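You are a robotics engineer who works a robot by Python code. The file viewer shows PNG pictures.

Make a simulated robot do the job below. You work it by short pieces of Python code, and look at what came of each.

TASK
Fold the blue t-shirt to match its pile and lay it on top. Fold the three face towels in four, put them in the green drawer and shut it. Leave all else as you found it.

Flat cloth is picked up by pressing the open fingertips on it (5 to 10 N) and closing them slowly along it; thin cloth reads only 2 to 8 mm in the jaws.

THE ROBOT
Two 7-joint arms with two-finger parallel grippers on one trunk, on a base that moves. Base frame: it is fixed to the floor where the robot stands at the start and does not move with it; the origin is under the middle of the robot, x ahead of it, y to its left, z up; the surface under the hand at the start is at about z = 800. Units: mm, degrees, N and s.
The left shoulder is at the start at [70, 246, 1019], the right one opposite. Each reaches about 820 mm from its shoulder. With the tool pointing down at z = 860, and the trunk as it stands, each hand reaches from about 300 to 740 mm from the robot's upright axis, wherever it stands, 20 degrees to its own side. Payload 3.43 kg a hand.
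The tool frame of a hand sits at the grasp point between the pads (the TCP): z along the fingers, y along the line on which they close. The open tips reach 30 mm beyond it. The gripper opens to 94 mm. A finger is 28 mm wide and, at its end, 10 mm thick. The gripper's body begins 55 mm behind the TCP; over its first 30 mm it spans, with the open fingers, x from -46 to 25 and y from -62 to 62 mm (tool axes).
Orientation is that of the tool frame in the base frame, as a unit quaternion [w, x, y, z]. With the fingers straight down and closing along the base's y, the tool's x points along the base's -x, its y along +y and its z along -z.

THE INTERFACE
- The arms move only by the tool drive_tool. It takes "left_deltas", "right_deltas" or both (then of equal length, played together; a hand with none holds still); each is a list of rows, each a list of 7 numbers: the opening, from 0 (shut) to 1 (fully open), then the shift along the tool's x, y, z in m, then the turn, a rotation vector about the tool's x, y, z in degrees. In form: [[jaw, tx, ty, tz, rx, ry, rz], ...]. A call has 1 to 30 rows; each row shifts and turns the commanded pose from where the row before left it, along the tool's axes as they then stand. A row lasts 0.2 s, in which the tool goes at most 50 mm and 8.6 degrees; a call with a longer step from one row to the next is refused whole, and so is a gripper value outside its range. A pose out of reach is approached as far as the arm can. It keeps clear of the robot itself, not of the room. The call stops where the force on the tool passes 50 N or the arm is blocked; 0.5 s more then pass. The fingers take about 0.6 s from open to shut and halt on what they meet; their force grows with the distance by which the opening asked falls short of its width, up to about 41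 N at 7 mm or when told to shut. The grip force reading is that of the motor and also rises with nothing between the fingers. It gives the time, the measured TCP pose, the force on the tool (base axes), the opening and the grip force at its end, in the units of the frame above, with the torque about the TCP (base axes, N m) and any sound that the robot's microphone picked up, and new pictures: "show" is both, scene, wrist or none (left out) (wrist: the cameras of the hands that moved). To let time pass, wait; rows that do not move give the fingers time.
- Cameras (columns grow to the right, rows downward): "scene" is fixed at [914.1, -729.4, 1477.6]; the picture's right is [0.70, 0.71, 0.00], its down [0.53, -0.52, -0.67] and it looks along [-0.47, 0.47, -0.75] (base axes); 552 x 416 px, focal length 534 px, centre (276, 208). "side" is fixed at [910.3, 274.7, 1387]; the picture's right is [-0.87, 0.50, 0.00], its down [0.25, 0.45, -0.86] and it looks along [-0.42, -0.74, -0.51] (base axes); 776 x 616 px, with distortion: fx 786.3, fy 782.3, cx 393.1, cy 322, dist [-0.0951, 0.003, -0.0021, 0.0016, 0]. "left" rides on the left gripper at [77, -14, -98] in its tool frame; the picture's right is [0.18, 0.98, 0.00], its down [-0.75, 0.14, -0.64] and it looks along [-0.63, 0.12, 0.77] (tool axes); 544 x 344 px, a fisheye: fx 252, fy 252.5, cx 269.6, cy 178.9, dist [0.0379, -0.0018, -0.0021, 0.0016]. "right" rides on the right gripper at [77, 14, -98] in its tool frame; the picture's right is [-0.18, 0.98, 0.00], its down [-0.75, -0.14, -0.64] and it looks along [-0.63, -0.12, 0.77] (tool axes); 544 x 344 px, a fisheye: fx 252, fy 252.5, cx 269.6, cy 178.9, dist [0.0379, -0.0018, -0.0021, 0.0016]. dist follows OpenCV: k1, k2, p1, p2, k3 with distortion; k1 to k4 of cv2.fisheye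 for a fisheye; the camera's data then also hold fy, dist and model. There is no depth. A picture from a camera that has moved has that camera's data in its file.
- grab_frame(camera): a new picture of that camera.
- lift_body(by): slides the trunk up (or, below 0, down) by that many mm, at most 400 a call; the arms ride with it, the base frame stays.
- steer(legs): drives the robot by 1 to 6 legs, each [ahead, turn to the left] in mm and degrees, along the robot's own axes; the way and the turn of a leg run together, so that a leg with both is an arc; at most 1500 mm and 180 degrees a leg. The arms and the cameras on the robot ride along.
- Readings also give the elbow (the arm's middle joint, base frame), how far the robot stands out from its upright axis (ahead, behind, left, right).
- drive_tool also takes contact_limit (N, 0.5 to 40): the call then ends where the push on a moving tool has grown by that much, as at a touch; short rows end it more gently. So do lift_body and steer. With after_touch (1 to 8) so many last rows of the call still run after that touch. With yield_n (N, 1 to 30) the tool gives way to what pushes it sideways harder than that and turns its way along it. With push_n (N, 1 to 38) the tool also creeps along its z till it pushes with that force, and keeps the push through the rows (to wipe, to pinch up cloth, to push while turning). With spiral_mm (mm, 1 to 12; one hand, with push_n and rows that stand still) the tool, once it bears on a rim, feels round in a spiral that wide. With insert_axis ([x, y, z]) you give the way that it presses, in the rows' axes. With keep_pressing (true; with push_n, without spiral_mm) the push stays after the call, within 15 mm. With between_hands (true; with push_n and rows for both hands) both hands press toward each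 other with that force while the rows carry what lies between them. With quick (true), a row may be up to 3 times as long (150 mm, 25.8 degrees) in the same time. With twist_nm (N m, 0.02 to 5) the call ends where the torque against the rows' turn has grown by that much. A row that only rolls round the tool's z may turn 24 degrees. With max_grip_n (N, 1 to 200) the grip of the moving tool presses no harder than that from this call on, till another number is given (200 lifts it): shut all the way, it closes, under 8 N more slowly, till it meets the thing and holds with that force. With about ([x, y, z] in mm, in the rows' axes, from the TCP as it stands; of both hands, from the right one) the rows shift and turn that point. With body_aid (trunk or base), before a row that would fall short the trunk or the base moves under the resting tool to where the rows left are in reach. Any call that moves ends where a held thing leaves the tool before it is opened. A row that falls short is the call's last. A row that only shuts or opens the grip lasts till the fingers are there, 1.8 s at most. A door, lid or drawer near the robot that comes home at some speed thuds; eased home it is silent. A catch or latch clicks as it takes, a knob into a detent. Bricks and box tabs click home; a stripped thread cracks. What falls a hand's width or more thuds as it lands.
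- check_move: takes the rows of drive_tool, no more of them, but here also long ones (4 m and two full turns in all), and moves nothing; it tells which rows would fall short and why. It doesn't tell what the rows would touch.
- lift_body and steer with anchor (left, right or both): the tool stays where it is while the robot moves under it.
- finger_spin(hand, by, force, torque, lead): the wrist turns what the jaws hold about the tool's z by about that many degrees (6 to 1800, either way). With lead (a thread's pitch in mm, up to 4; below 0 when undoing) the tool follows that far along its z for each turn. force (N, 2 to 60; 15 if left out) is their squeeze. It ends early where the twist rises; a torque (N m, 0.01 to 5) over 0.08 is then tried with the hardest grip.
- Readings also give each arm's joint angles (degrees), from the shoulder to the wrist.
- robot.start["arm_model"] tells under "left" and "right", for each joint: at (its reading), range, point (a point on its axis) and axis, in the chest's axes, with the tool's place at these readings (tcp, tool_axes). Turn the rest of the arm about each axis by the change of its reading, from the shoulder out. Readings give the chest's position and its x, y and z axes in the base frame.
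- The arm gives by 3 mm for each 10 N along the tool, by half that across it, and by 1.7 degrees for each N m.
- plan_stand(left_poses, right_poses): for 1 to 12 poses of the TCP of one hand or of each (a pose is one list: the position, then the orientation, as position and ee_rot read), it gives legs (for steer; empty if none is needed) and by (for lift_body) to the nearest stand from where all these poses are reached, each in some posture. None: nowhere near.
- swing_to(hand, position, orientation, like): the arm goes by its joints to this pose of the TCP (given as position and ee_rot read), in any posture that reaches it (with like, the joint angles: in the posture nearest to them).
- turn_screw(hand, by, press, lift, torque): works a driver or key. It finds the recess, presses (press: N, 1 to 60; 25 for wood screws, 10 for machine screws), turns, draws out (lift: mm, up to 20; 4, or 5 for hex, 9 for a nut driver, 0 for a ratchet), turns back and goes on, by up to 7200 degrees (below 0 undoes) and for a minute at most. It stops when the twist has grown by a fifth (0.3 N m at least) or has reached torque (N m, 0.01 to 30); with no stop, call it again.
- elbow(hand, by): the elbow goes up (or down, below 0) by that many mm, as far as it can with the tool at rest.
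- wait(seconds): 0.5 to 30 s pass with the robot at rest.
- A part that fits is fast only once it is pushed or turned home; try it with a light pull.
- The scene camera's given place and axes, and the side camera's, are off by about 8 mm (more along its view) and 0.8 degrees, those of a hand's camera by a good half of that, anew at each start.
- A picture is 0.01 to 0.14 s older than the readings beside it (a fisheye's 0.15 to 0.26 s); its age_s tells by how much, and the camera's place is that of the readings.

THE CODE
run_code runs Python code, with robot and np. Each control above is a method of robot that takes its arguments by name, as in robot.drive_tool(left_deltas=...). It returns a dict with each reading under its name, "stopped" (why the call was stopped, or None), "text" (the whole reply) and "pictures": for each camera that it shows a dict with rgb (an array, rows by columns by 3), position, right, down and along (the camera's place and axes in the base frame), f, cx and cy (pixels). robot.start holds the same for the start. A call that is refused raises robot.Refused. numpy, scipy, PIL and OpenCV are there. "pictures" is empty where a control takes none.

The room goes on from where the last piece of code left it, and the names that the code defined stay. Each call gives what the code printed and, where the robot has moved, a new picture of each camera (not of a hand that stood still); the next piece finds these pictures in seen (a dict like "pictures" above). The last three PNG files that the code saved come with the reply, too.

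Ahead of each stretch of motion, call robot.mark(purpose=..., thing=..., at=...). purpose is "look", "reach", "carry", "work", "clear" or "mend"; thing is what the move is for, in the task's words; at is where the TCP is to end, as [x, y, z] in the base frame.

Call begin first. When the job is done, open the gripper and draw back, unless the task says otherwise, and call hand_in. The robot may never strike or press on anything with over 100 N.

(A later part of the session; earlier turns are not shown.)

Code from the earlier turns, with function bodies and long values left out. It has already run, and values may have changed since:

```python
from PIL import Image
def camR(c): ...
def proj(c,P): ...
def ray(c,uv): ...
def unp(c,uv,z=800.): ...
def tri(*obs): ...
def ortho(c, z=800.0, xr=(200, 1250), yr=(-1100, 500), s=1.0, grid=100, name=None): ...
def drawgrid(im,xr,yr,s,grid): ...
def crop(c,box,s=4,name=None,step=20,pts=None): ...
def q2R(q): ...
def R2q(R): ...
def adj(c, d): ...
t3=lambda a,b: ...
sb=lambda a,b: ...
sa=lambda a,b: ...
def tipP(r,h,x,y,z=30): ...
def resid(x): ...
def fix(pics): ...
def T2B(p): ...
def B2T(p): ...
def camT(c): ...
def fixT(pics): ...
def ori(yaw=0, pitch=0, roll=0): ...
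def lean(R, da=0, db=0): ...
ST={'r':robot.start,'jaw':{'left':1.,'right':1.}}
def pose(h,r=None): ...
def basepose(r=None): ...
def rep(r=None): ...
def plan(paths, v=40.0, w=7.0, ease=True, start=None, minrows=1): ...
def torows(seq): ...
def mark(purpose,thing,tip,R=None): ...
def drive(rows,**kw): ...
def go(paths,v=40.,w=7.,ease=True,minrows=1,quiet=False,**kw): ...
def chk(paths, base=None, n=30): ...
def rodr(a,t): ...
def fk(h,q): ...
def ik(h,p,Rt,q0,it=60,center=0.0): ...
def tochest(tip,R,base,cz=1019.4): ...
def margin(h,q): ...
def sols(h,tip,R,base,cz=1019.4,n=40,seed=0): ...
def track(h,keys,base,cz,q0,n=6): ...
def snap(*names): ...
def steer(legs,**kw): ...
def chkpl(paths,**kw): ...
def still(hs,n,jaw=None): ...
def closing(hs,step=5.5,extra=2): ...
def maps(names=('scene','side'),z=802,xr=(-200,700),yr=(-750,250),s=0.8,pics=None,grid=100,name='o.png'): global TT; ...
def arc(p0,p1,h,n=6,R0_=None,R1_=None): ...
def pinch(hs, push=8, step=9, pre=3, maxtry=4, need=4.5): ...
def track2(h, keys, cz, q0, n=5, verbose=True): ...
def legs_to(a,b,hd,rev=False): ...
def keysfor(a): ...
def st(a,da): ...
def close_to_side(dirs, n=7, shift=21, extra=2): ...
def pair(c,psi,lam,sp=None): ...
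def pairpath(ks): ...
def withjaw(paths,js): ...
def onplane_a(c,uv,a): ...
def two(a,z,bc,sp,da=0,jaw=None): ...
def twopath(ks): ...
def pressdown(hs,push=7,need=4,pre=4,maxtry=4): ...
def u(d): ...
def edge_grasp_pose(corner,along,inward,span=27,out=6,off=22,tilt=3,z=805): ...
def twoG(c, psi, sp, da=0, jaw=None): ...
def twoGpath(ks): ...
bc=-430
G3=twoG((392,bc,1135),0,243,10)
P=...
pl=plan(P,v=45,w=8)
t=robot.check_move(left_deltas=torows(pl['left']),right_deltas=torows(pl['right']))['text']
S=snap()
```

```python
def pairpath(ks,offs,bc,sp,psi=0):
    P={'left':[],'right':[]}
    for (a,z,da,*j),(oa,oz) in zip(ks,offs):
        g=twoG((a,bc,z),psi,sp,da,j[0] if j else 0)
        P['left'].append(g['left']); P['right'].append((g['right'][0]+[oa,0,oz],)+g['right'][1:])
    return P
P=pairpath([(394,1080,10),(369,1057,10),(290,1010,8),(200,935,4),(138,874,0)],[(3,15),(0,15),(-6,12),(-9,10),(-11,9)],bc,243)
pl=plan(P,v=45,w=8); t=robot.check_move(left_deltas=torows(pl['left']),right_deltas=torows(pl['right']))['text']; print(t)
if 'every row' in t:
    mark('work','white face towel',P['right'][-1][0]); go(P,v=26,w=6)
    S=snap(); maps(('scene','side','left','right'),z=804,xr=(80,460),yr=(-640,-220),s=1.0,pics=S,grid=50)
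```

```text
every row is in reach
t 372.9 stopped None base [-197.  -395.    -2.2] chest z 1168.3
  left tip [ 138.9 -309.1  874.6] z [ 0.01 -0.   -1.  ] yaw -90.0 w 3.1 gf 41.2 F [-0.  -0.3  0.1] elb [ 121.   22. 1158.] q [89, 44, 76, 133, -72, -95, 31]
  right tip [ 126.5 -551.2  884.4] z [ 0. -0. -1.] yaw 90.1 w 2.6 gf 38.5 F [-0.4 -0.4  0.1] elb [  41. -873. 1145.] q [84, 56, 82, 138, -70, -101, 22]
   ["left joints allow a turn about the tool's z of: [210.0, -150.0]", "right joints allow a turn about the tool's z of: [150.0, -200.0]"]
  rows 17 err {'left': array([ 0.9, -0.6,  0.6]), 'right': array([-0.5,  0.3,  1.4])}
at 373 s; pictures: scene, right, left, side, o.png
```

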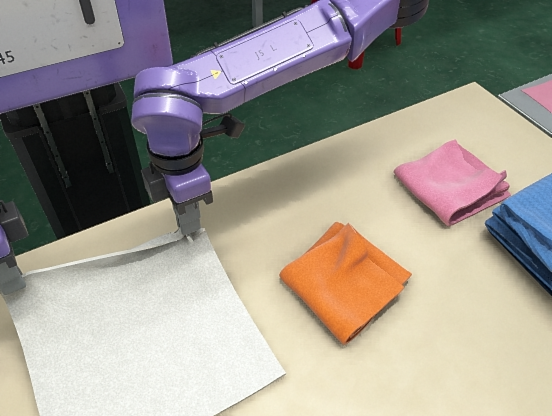

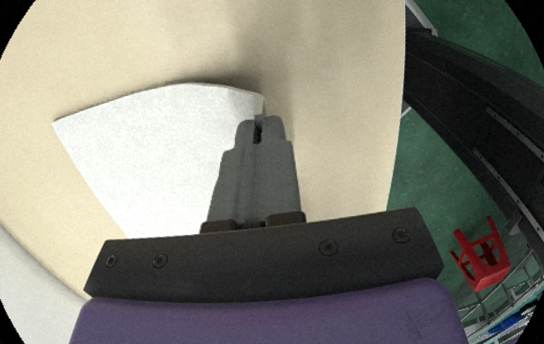

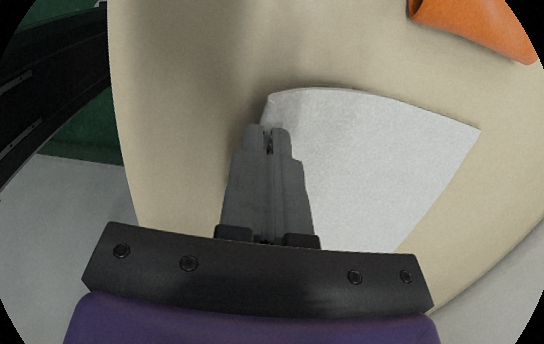

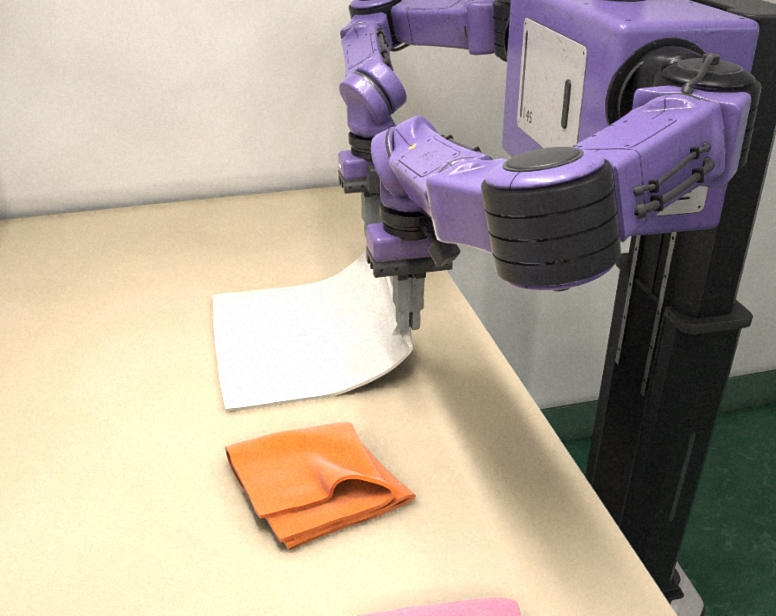

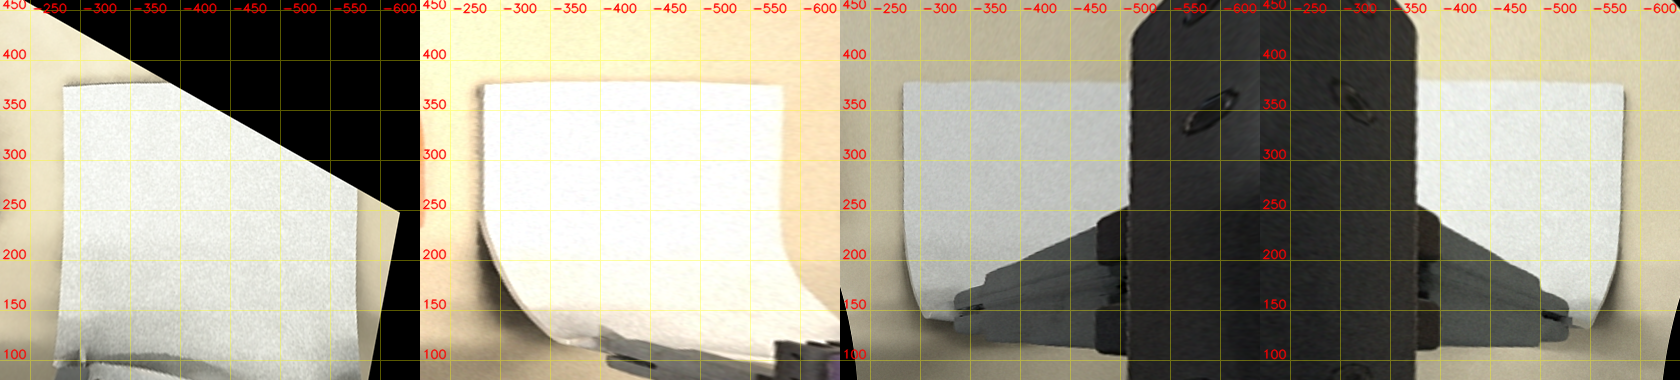

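```python
P=pairpath([(197,905,5),(267,902,10),(326,864,12),(359,816,8)],[(0,12),(6,10),(9,5),(9,0)],-431,243)
mark('work','white face towel',P['right'][-1][0]); go(P,v=26,w=6)
S=snap(); maps(('scene','side','left','right'),z=808,xr=(160,460),yr=(-640,-220),s=1.0,pics=S,grid=50)
Image.fromarray(np.vstack([crop(S['left'],(100,0,440,200),3),crop(S['right'],(100,0,440,200),3)])).save('c1.png')
```

```text
t 376.0 stopped None base [-197.  -395.    -2.2] chest z 1166.9
  left tip [ 358.1 -309.4  816.2] z [ 0.14  0.   -0.99] yaw -90.0 w 3.1 gf 41.1 F [-1.6 -0.3  4.3] elb [ 150.  -38. 1116.] q [80, 31, 82, 88, -80, -87, -1]
  right tip [ 367.2 -552.8  814.8] z [ 0.13 -0.   -0.99] yaw 89.9 w 2.6 gf 38.3 F [-1.1 -0.2  0.7] elb [ 109. -787. 1099.] q [75, 34, 89, 86, -82, -89, -12]
   ["left joints allow a turn about the tool's z of: [170.0, -170.0]", "right joints allow a turn about the tool's z of: [180.0, -160.0]"]
  rows 13 err {'left': array([-0.9,  0.1,  0.2]), 'right': array([-0.8, -0.3, -1.2])}
at 376 s; pictures: scene, right, left, side, o.png, c1.png
```

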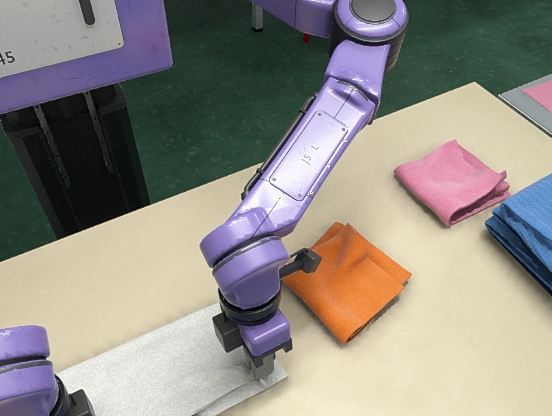

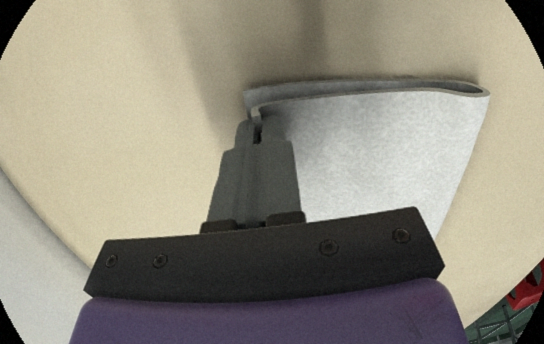

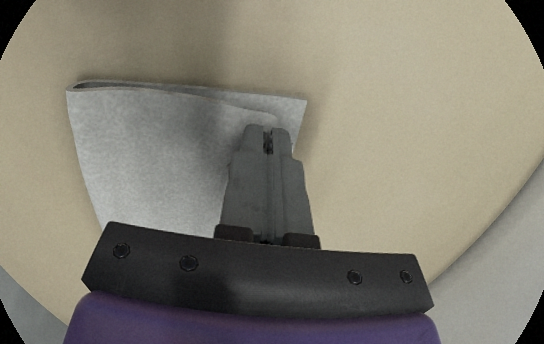

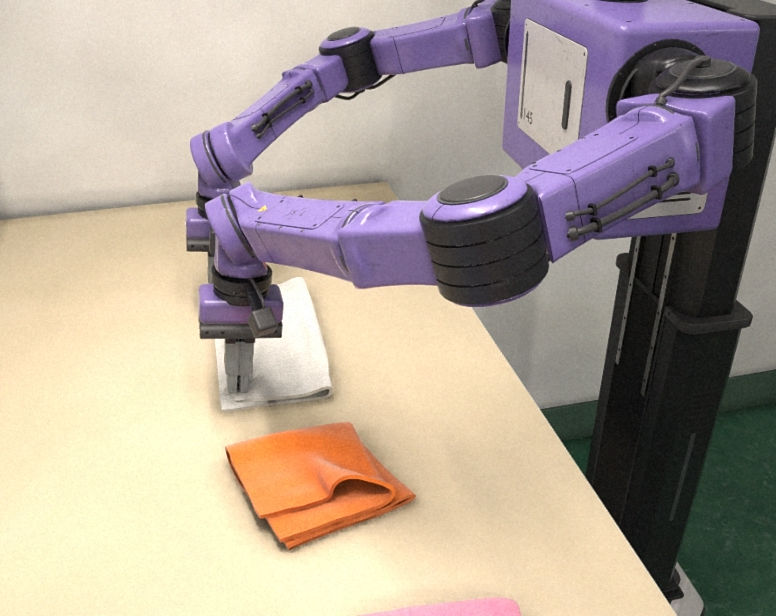

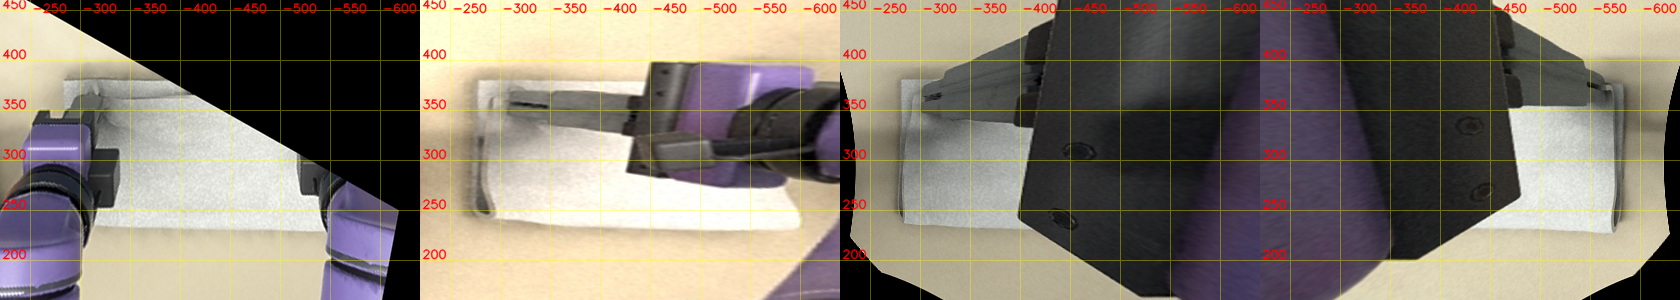

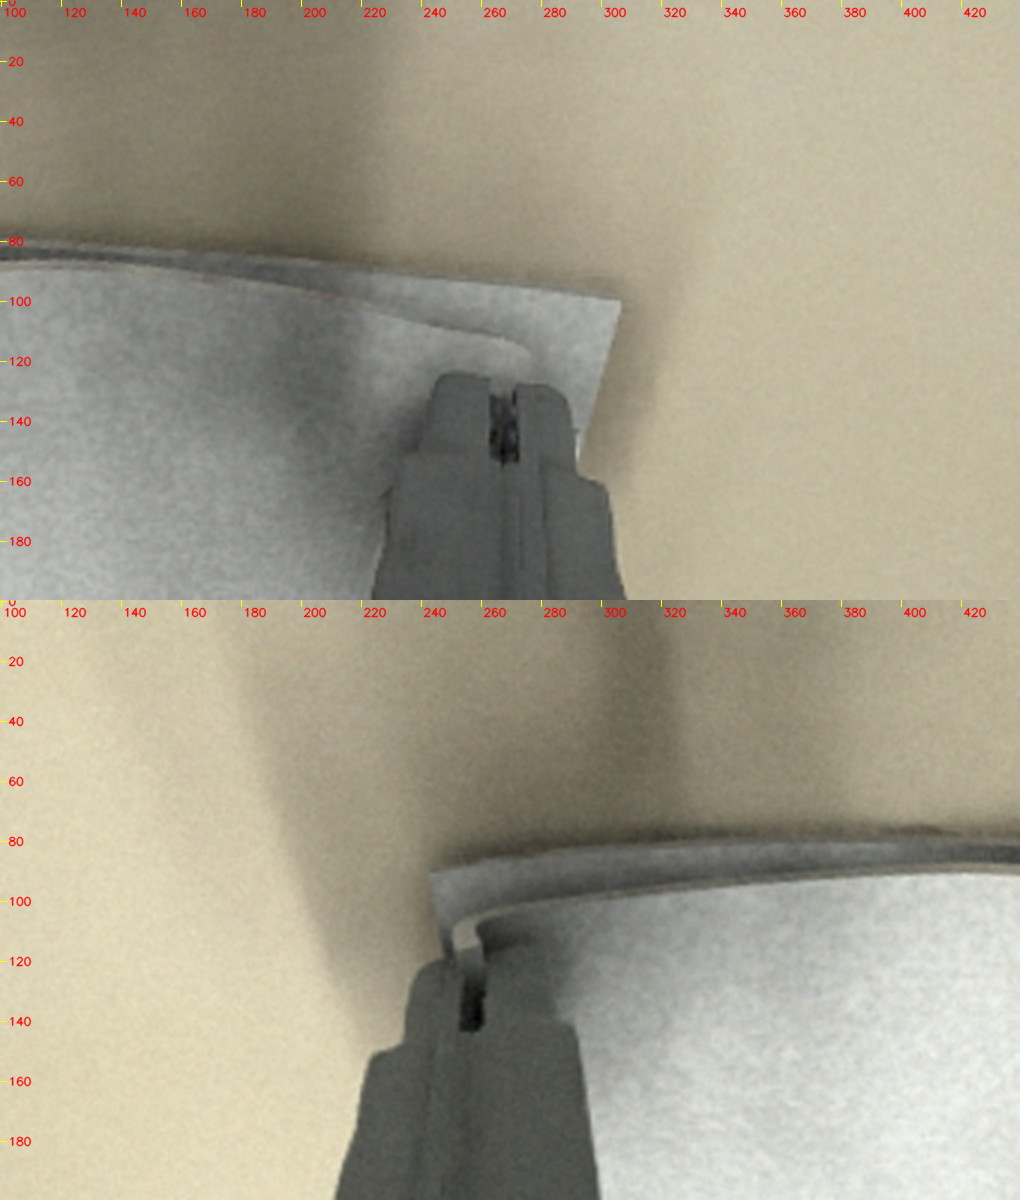

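```python
pL,RLc=pose('left'); pR,RRc=pose('right')
Rg=lean(ori(0),0,5)
P={'left':[(pL+[3,0,4],None,22),(pL+[10,0,45],None,24),((335,-400,905),ori(-45),34),((308,-545,880),Rg,42),((306,-567,806),Rg,42)],
   'right':[(pR+[6,0,4],None,20),(pR+[14,0,45],None,22),((340,-640,920),ori(80),26),((270,-790,960),ori(60),30),((270,-790,960),ori(60),30)]}
chkpl(P,v=45,w=8)
print(ST['r']['text'][:1500])
```

```text
16 left hand would fall short: row 15, 16 (row 15: the arm would meet the robot's body; short by 20.0 mm and 0.0 degrees; no clear posture reaches the last pose from here; it does with the base 100.0 mm ahead and 0.0 to the left; it does with the tool turned by [-8.0, -29.0, -3.0] degrees about the base axes; with body_aid the robot looks for a place from which the rows are in reach)
t: 376.0
left_position: [684.7, -508.8, 845.9]
left_ee_rot: [0.054, 0.793, 0.605, 0.042]
left_wrist_force: [-1.6, 0.1, 4.3]
left_ft_torque: [-0.07, 0.08, -0.08]
left_grip_width: 3.1
left_grasp_force: 41.1
left_joint angles: [79.8, 30.6, 81.8, 88.5, -80.5, -86.9, -0.9]
left_elbow: [560.0, -193.0, 1116.0]
right_position: [629.2, -745.9, 844.5]
right_ee_rot: [0.04, -0.604, 0.794, -0.053]
right_wrist_force: [-1.1, 0.1, 0.7]
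right_ft_torque: [0.04, -0.1, 0.11]
right_grip_width: 2.6
right_grasp_force: 38.3
right_joint angles: [74.8, 33.8, 88.9, 85.6, -81.8, -89.3, -11.5]
right_elbow: [322.0, -905.0, 1099.0]
left joints allow a turn about the tool's z of: [170.0, -170.0]
right joints allow a turn about the tool's z of: [180.0, -160.0]
trunk travel left (down, up): [-748.0, 92.0]
robot x, y, heading: [130.7, -445.5, -17.5]
stands out: [600.0, 270.0, 440.0, 450.0]
chest position: [133.8, -444.2, 1166.9]
chest axes: [[0.953, -0.3028, 0.0007], [0.3028, 0.953, 0.0001], [-0.0007, 0.0001, 1.0]]
at 376 s; pictures: scene, side
```

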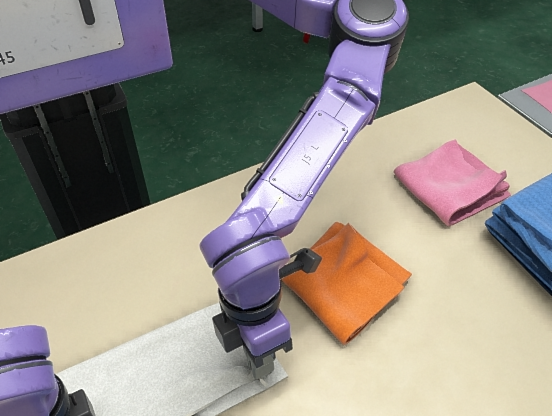

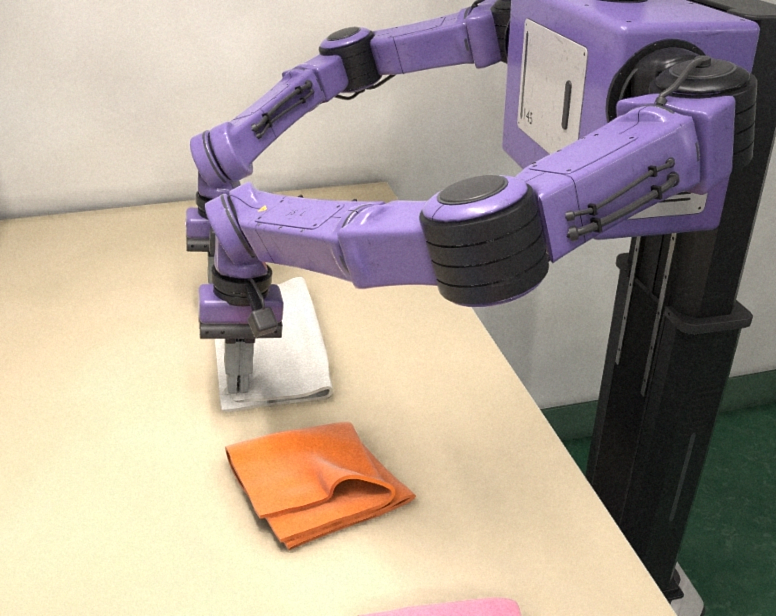

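```python
P={'left':[(pL+[3,0,4],None,22),(pL+[10,0,45],None,24),((348,-370,900),ori(-50),32),((325,-450,895),lean(ori(10),0,3),42)],
   'right':[(pR+[6,0,4],None,20),(pR+[14,0,45],None,22),((350,-615,915),ori(80),26),((300,-700,950),ori(60),30)]}
mark('clear','white face towel',P['left'][1][0]); go({h:P[h][:1] for h in P},minrows=3,quiet=True); go({h:P[h][1:] for h in P},v=38,w=8)
mark('reach','white face towel',(308,-540,895)); steer([[0,-10]])
S=snap(); maps(('scene','side','left','right'),z=808,xr=(160,460),yr=(-640,-220),s=1.0,pics=S,grid=50)
```

```text
t 381.3 stopped None base [-197.  -395.    -2.2] chest z 1168.6
  left tip [ 324.7 -450.4  894.4] z [-0.    0.06 -1.  ] yaw 10.1 w 43.2 gf 0.0 F [-1.1  0.1  0.2] elb [ 174. -175. 1201.] q [98, 3, 69, 72, -49, -92, 105]
  right tip [ 299.4 -700.5  948.6] z [ 0.  0. -1.] yaw 60.0 w 28.6 gf 0.2 F [-1.  -1.4 -0.2] elb [  20. -889. 1172.] q [91, 62, 88, 103, -55, -108, 14]
   ["left joints allow a turn about the tool's z of: [290.0, -90.0]", "right joints allow a turn about the tool's z of: [240.0, -210.0]"]
  rows 16 err {'left': array([-0.3, -0.4, -0.6]), 'right': array([-0.6, -0.5, -1.4])}
t 383.1 stopped None base [-194.7 -395.6  -12. ] chest z 1168.6
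  left tip [ 307.7 -538.2  894.6] z [ 0.01  0.06 -1.  ] yaw 0.2 w 43.2 gf 0.0 F [-1.4  0.5 -0.2] elb [ 206. -241. 1201.] q [98, 3, 69, 71, -49, -92, 105]
  right tip [ 239.7 -780.1  949. ] z [ 0.01  0.   -1.  ] yaw 50.3 w 28.6 gf 0.0 F [-1.7 -1.2 -0.5] elb [ -68. -918. 1172.] q [91, 62, 88, 103, -55, -108, 14]
at 383 s; pictures: scene, right, left, side, o.png
```

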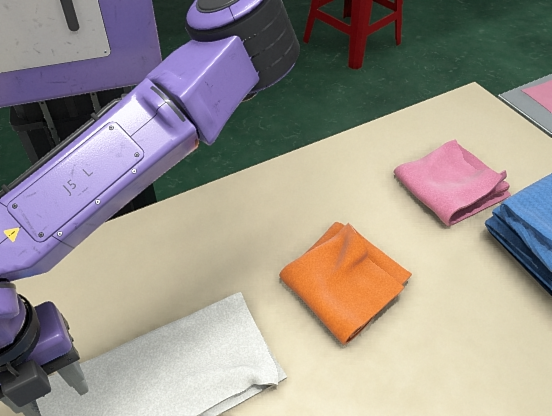

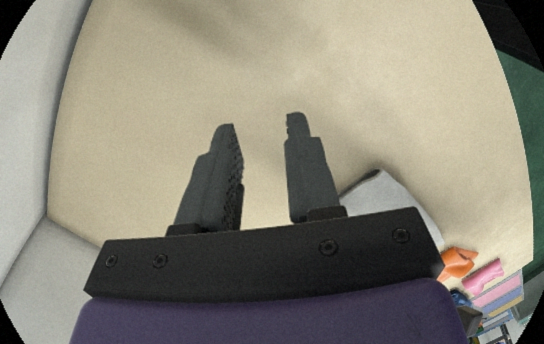

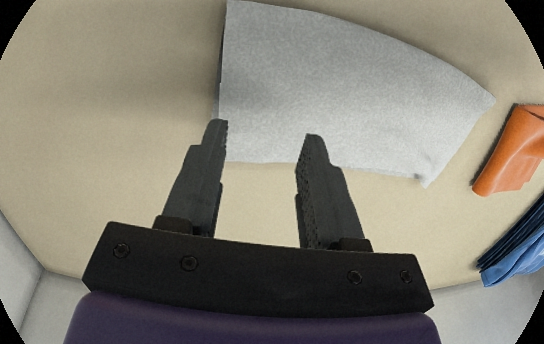

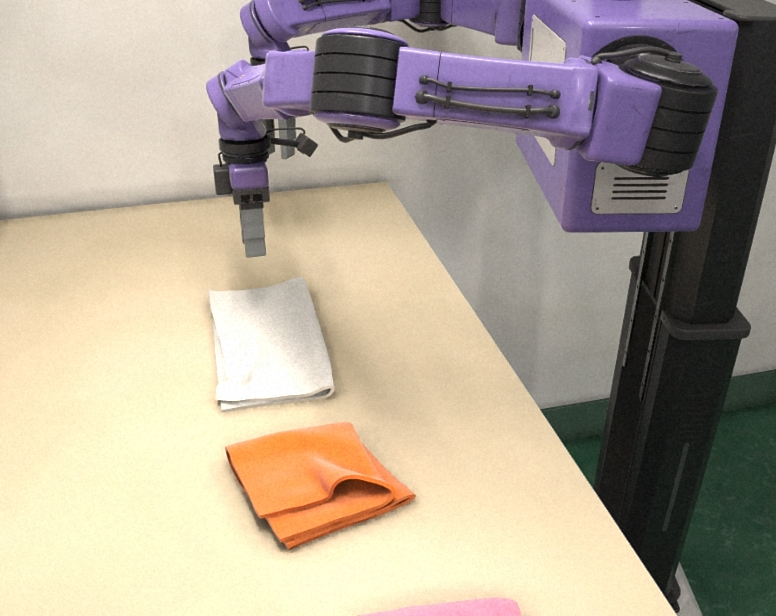

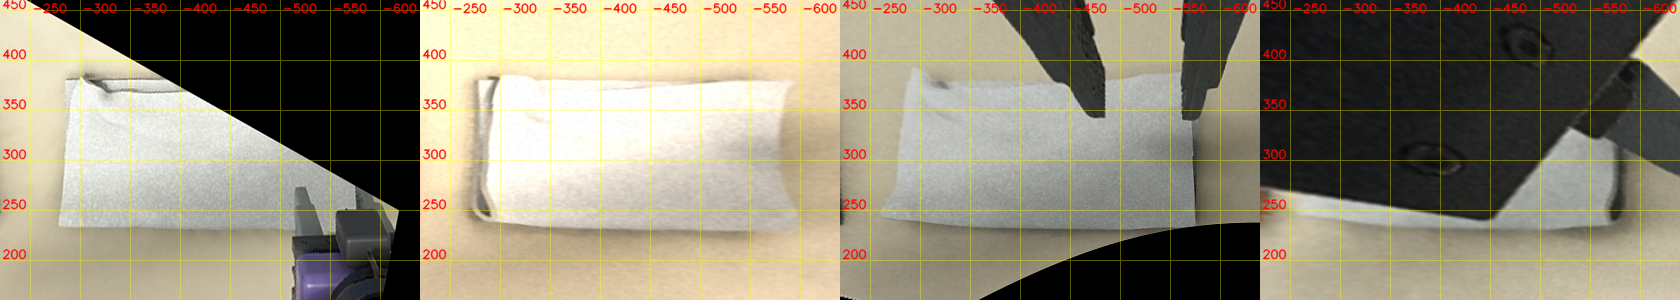

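```python
for p in [(222,60),(220,85),(218,100),(216,112)]: print(p,unp(S['left'],p,804).round(),unp(S['left'],p,810).round())
crop(S['left'],(170,0,290,170),5,'c1.png')
tip=np.array([306,-563,806.]); Rg=lean(ori(0),0,6)
P={'left':[(tip+[0,-3,35],Rg,44),(tip,Rg,44)]}
pl=plan(P,v=45,w=8); t=robot.check_move(left_deltas=torows(pl['left']))['text']; print(t)
if 'every row' in t:
    mark('reach','white face towel',tip,Rg); go(P,v=30); pressdown(['left'],push=7)
    S=snap('left','right'); Image.fromarray(np.vstack([crop(S['left'],(130,20,400,200),4),crop(S['right'],(270,120,540,260),4)])).save('c2.png')
```

```text
(222, 60) [ 285. -574.  804.] [ 283. -573.  810.]
(220, 85) [ 308. -573.  804.] [ 306. -572.  810.]
(218, 100) [ 323. -573.  804.] [ 320. -573.  810.]
(216, 112) [ 335. -574.  804.] [ 332. -574.  810.]
every row is in reach
t 384.6 stopped None base [-194.7 -395.6  -12. ] chest z 1169.3
  left tip [ 306.1 -563.3  806.7] z [ 0.    0.1  -0.99] yaw 0.2 w 43.2 gf 0.0 F [-1.4  0.1  0.3] elb [ 187. -293. 1141.] q [87, -8, 65, 54, -54, -88, 100]
  right tip [ 239.3 -780.6  948.9] z [ 0.01  0.   -1.  ] yaw 50.3 w 28.6 gf 0.0 F [-1.5 -1.2 -0.5] elb [ -69. -918. 1172.] q [91, 62, 88, 103, -55, -108, 14]
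   ["left joints allow a turn about the tool's z of: [280.0, -90.0]"]
  rows 5 err {'left': array([ 0.1, -0.3,  0.7])}
  press {'left': 4.8} {'left': array([ 305.9, -563. ,  803.3])}
at 386 s; pictures: scene, left, side, c1.png, c2.png
```

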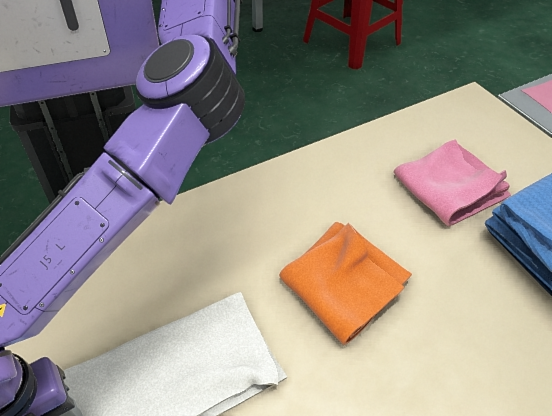

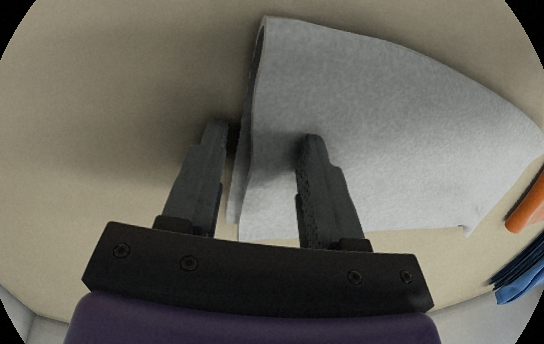

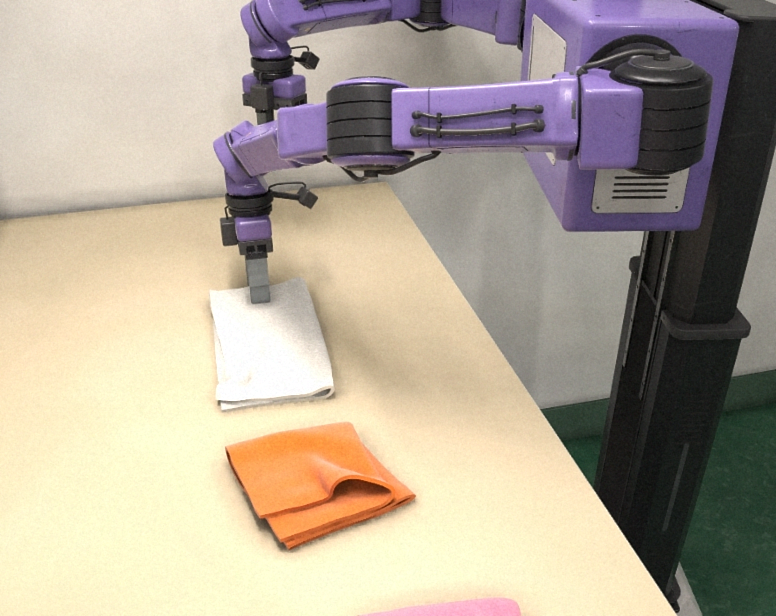

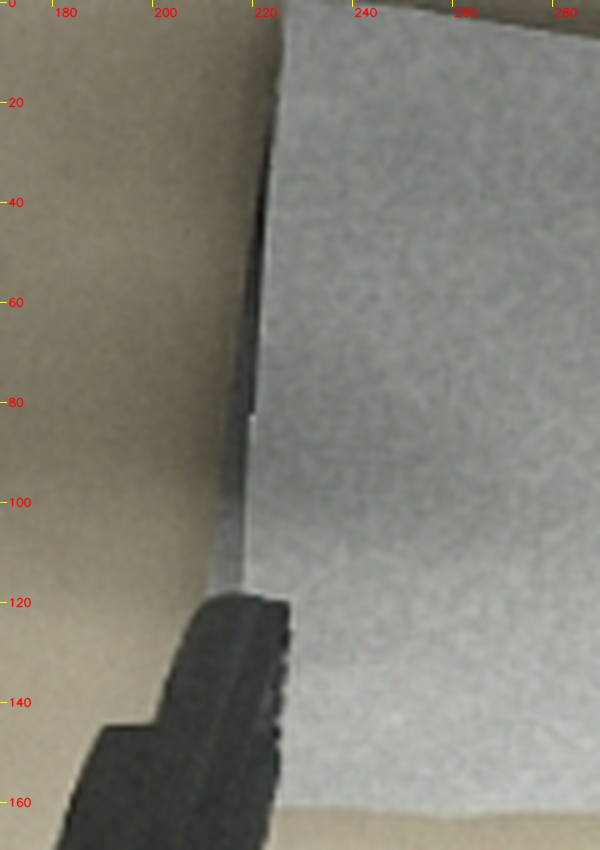

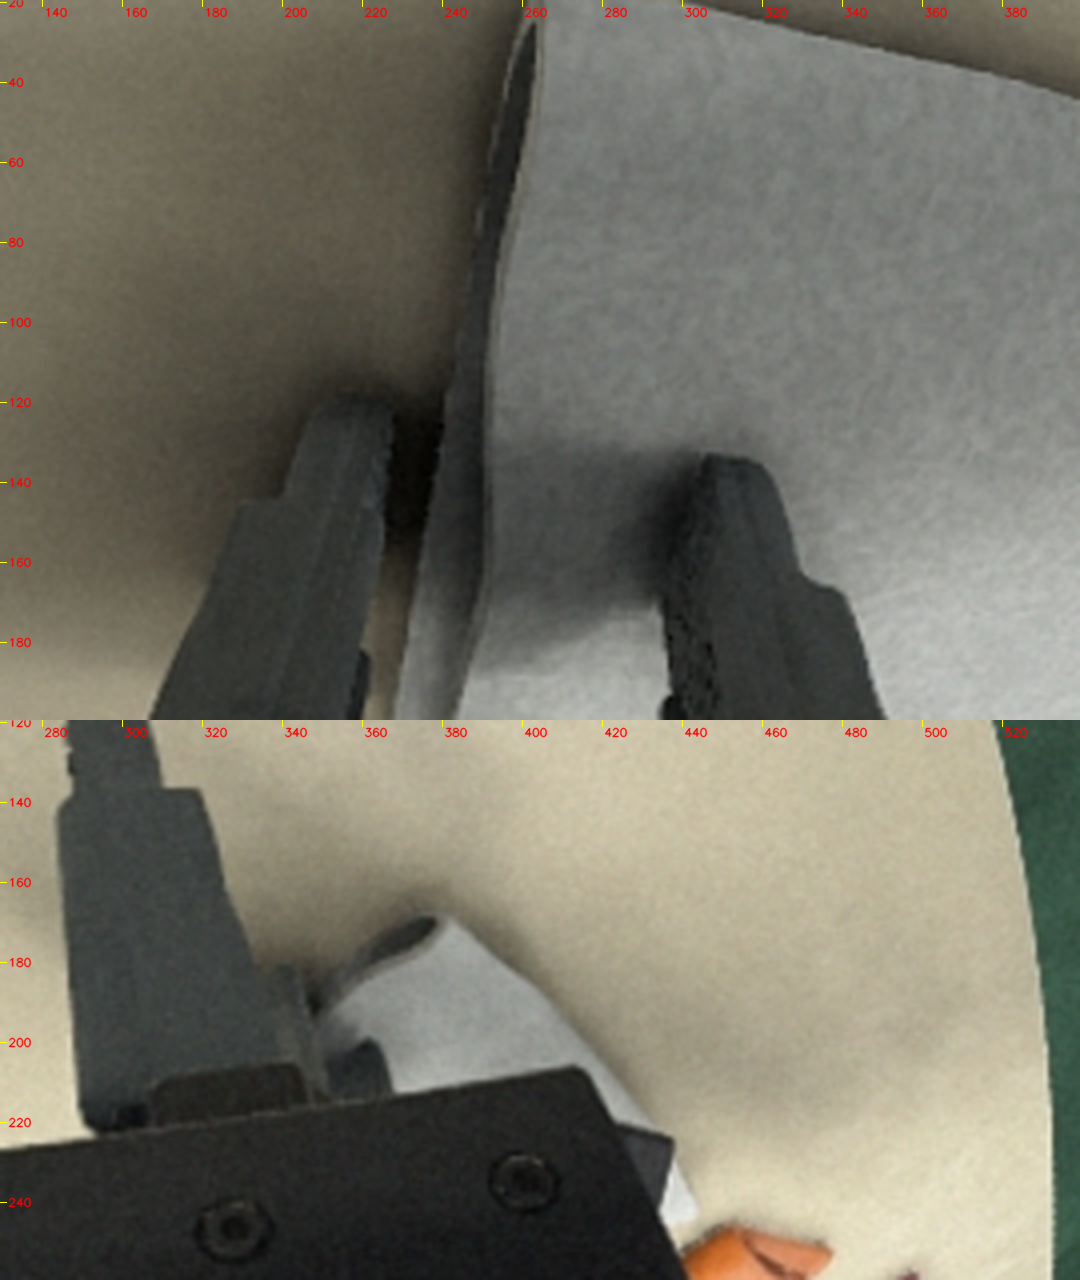

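```python
mark('work','white face towel',pose('left')[0]+[0,18,0])
r=drive(close_to_side({'left':u(90)},n=6,shift=18,extra=1),push_n=7); rep()
S=snap('left','right'); Image.fromarray(np.vstack([crop(S['left'],(130,20,400,200),4),crop(S['right'],(270,120,540,260),4)])).save('c2.png')
```

```text
t 387.5 stopped None base [-194.7 -395.6  -12. ] chest z 1169.3
  left tip [ 305.6 -545.6  804.8] z [-0.    0.1  -0.99] yaw -0.1 w 9.6 gf 38.9 F [-1.3 -1.   6.5] elb [ 195. -278. 1148.] q [88, -5, 64, 59, -54, -87, 100]
  right tip [ 238.8 -780.5  949.3] z [ 0.01  0.   -1.  ] yaw 50.3 w 28.6 gf 0.0 F [-1.6 -1.5 -0.4] elb [ -69. -918. 1172.] q [91, 62, 88, 103, -55, -108, 14]
   ['left_mean force: [-1.71, -1.28, 5.87]', 'right_mean force: [-2.07, -0.9, -0.29]', "left joints allow a turn about the tool's z of: [280.0, -90.0]"]
at 387 s; pictures: scene, left, side, c2.png
```

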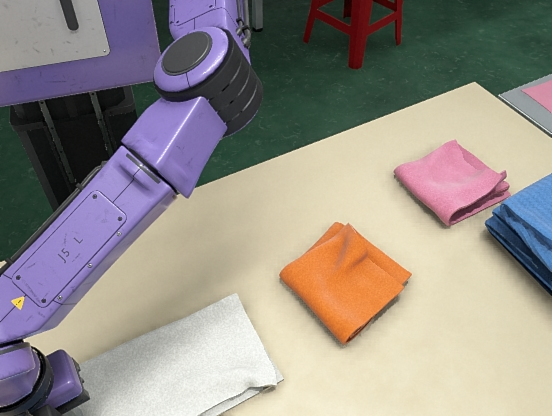

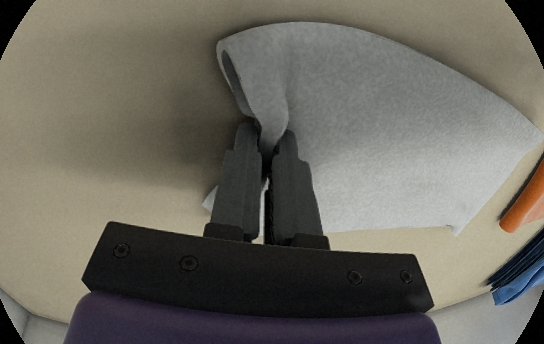

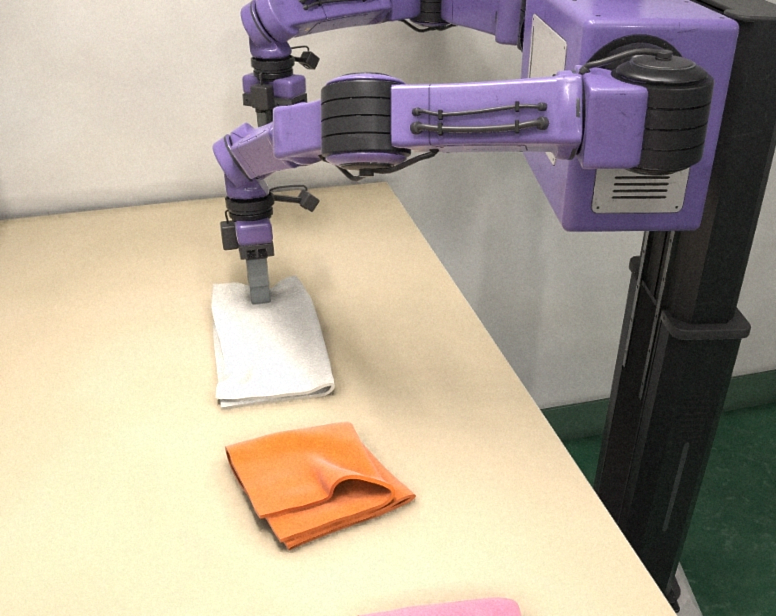

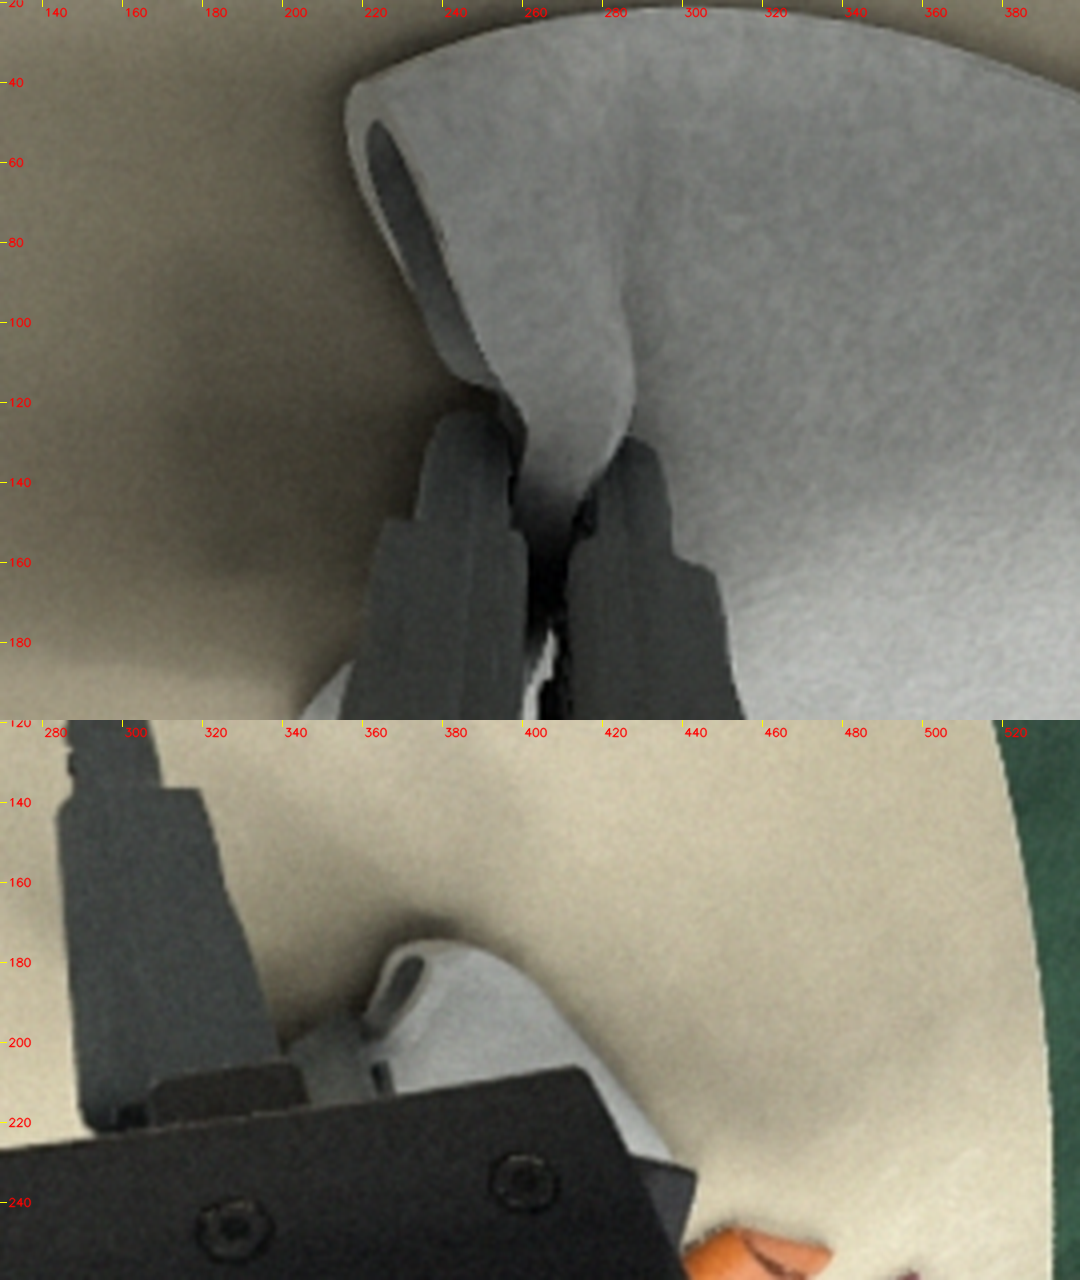

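```python
Z0=ori(0)
ks=[((306,-535,848),lean(Z0,0,4),0),((306,-492,893),lean(Z0,0,-5),0),((306,-440,910),lean(Z0,0,-15),0),((306,-388,903),lean(Z0,0,-25),0),((306,-350,878),lean(Z0,0,-32),0)]
pl=plan({'left':ks+[((306,-312,830),lean(Z0,0,-40),0)]},v=45,w=8); t=robot.check_move(left_deltas=torows(pl['left']))['text']; print(t)
if 'every row' in t:
    mark('work','white face towel',(306,-312,830),lean(Z0,0,-40)); go({'left':ks},v=24,w=5)
    S=snap(); maps(('scene','side','left'),z=808,xr=(160,460),yr=(-600,-200),s=1.2,pics=S,grid=50)
```

```text
every row is in reach
t 390.7 stopped None base [-194.7 -395.6  -12. ] chest z 1170.7
  left tip [ 305.6 -349.1  875.8] z [ 0.   -0.53 -0.85] yaw -0.1 w 7.9 gf 32.5 F [-0.2  0.4  1.3] elb [ 132.   38. 1160.] q [89, 63, 73, 112, -64, -54, 67]
  right tip [ 239.5 -780.2  949. ] z [ 0.01  0.   -1.  ] yaw 50.3 w 28.6 gf 0.1 F [-1.7 -1.3 -0.5] elb [ -69. -918. 1173.] q [91, 62, 88, 103, -55, -108, 14]
   ["left joints allow a turn about the tool's z of: [240.0, -200.0]"]
  rows 14 err {'left': array([-0.4,  0.9, -2.2])}
at 391 s; pictures: scene, left, side, o.png
```

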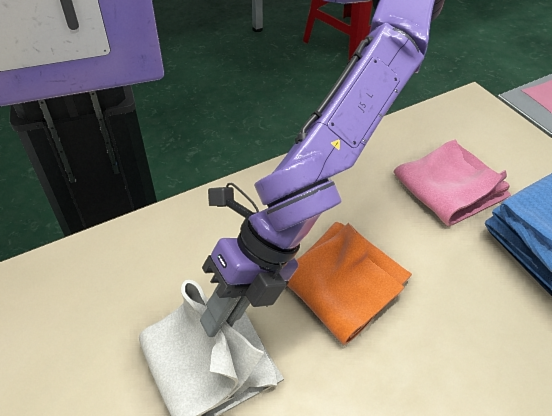

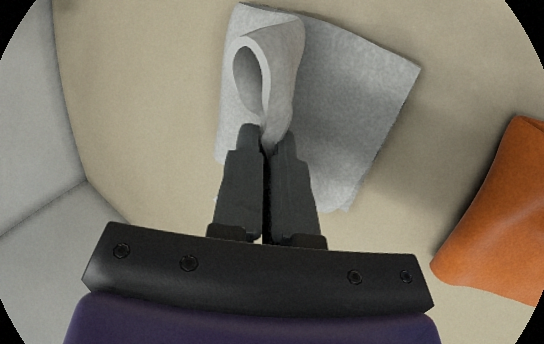

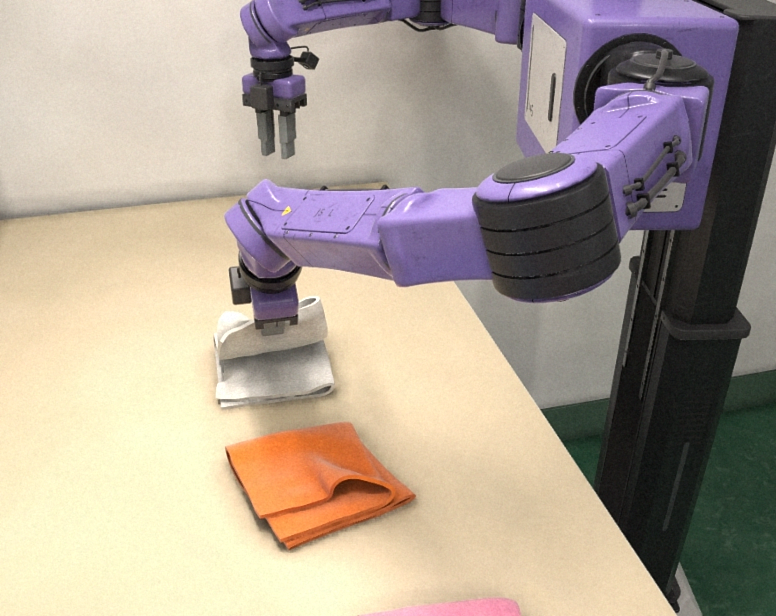

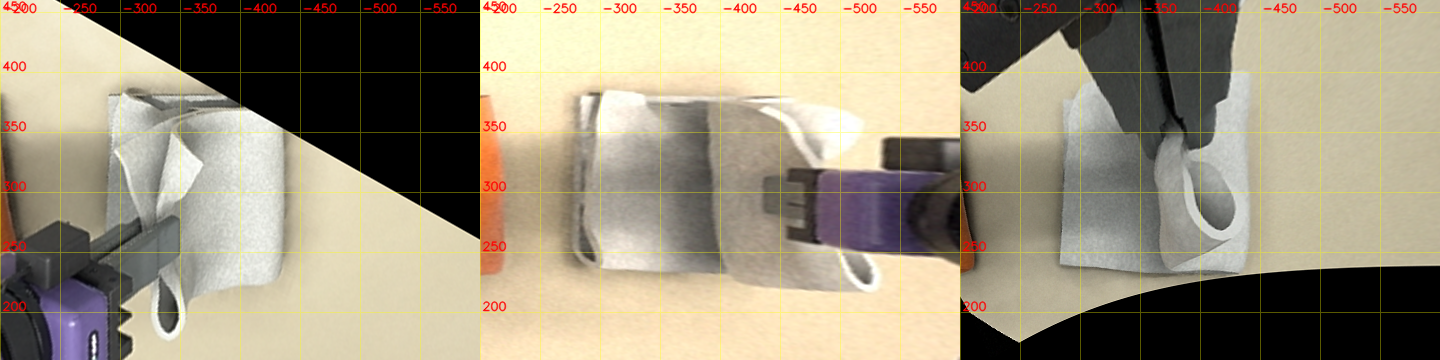

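```python
go({'left':[((306,-326,852),lean(Z0,0,-39),0),((306,-314,832),lean(Z0,0,-44),0)]},v=20,w=5)
S=snap(); Image.fromarray(np.hstack([crop(S['scene'],(120,236,320,416),3.5),crop(S['left'],(180,0,400,180),3.5)])).save('c1.png'); maps(('scene','side','left'),z=815,xr=(160,460),yr=(-600,-200),s=1.2,pics=S,grid=50)
```

```text
t 393.2 stopped None base [-194.7 -395.6  -12. ] chest z 1170.7
  left tip [ 306.1 -314.3  831.8] z [ 0.   -0.69 -0.72] yaw -0.2 w 7.9 gf 32.1 F [0.2 0.3 1.9] elb [ 101.   63. 1134.] q [76, 70, 76, 107, -48, -42, 35]
  right tip [ 239.5 -780.2  949. ] z [ 0.01  0.   -1.  ] yaw 50.3 w 28.6 gf 0.1 F [-1.6 -1.5 -0.3] elb [ -69. -918. 1173.] q [91, 62, 88, 103, -55, -108, 14]
   ["left joints allow a turn about the tool's z of: [210.0, -220.0]"]
  rows 5 err {'left': array([ 0.1, -0.3, -0.2])}
at 393 s; pictures: scene, left, side, c1.png, o.png
```

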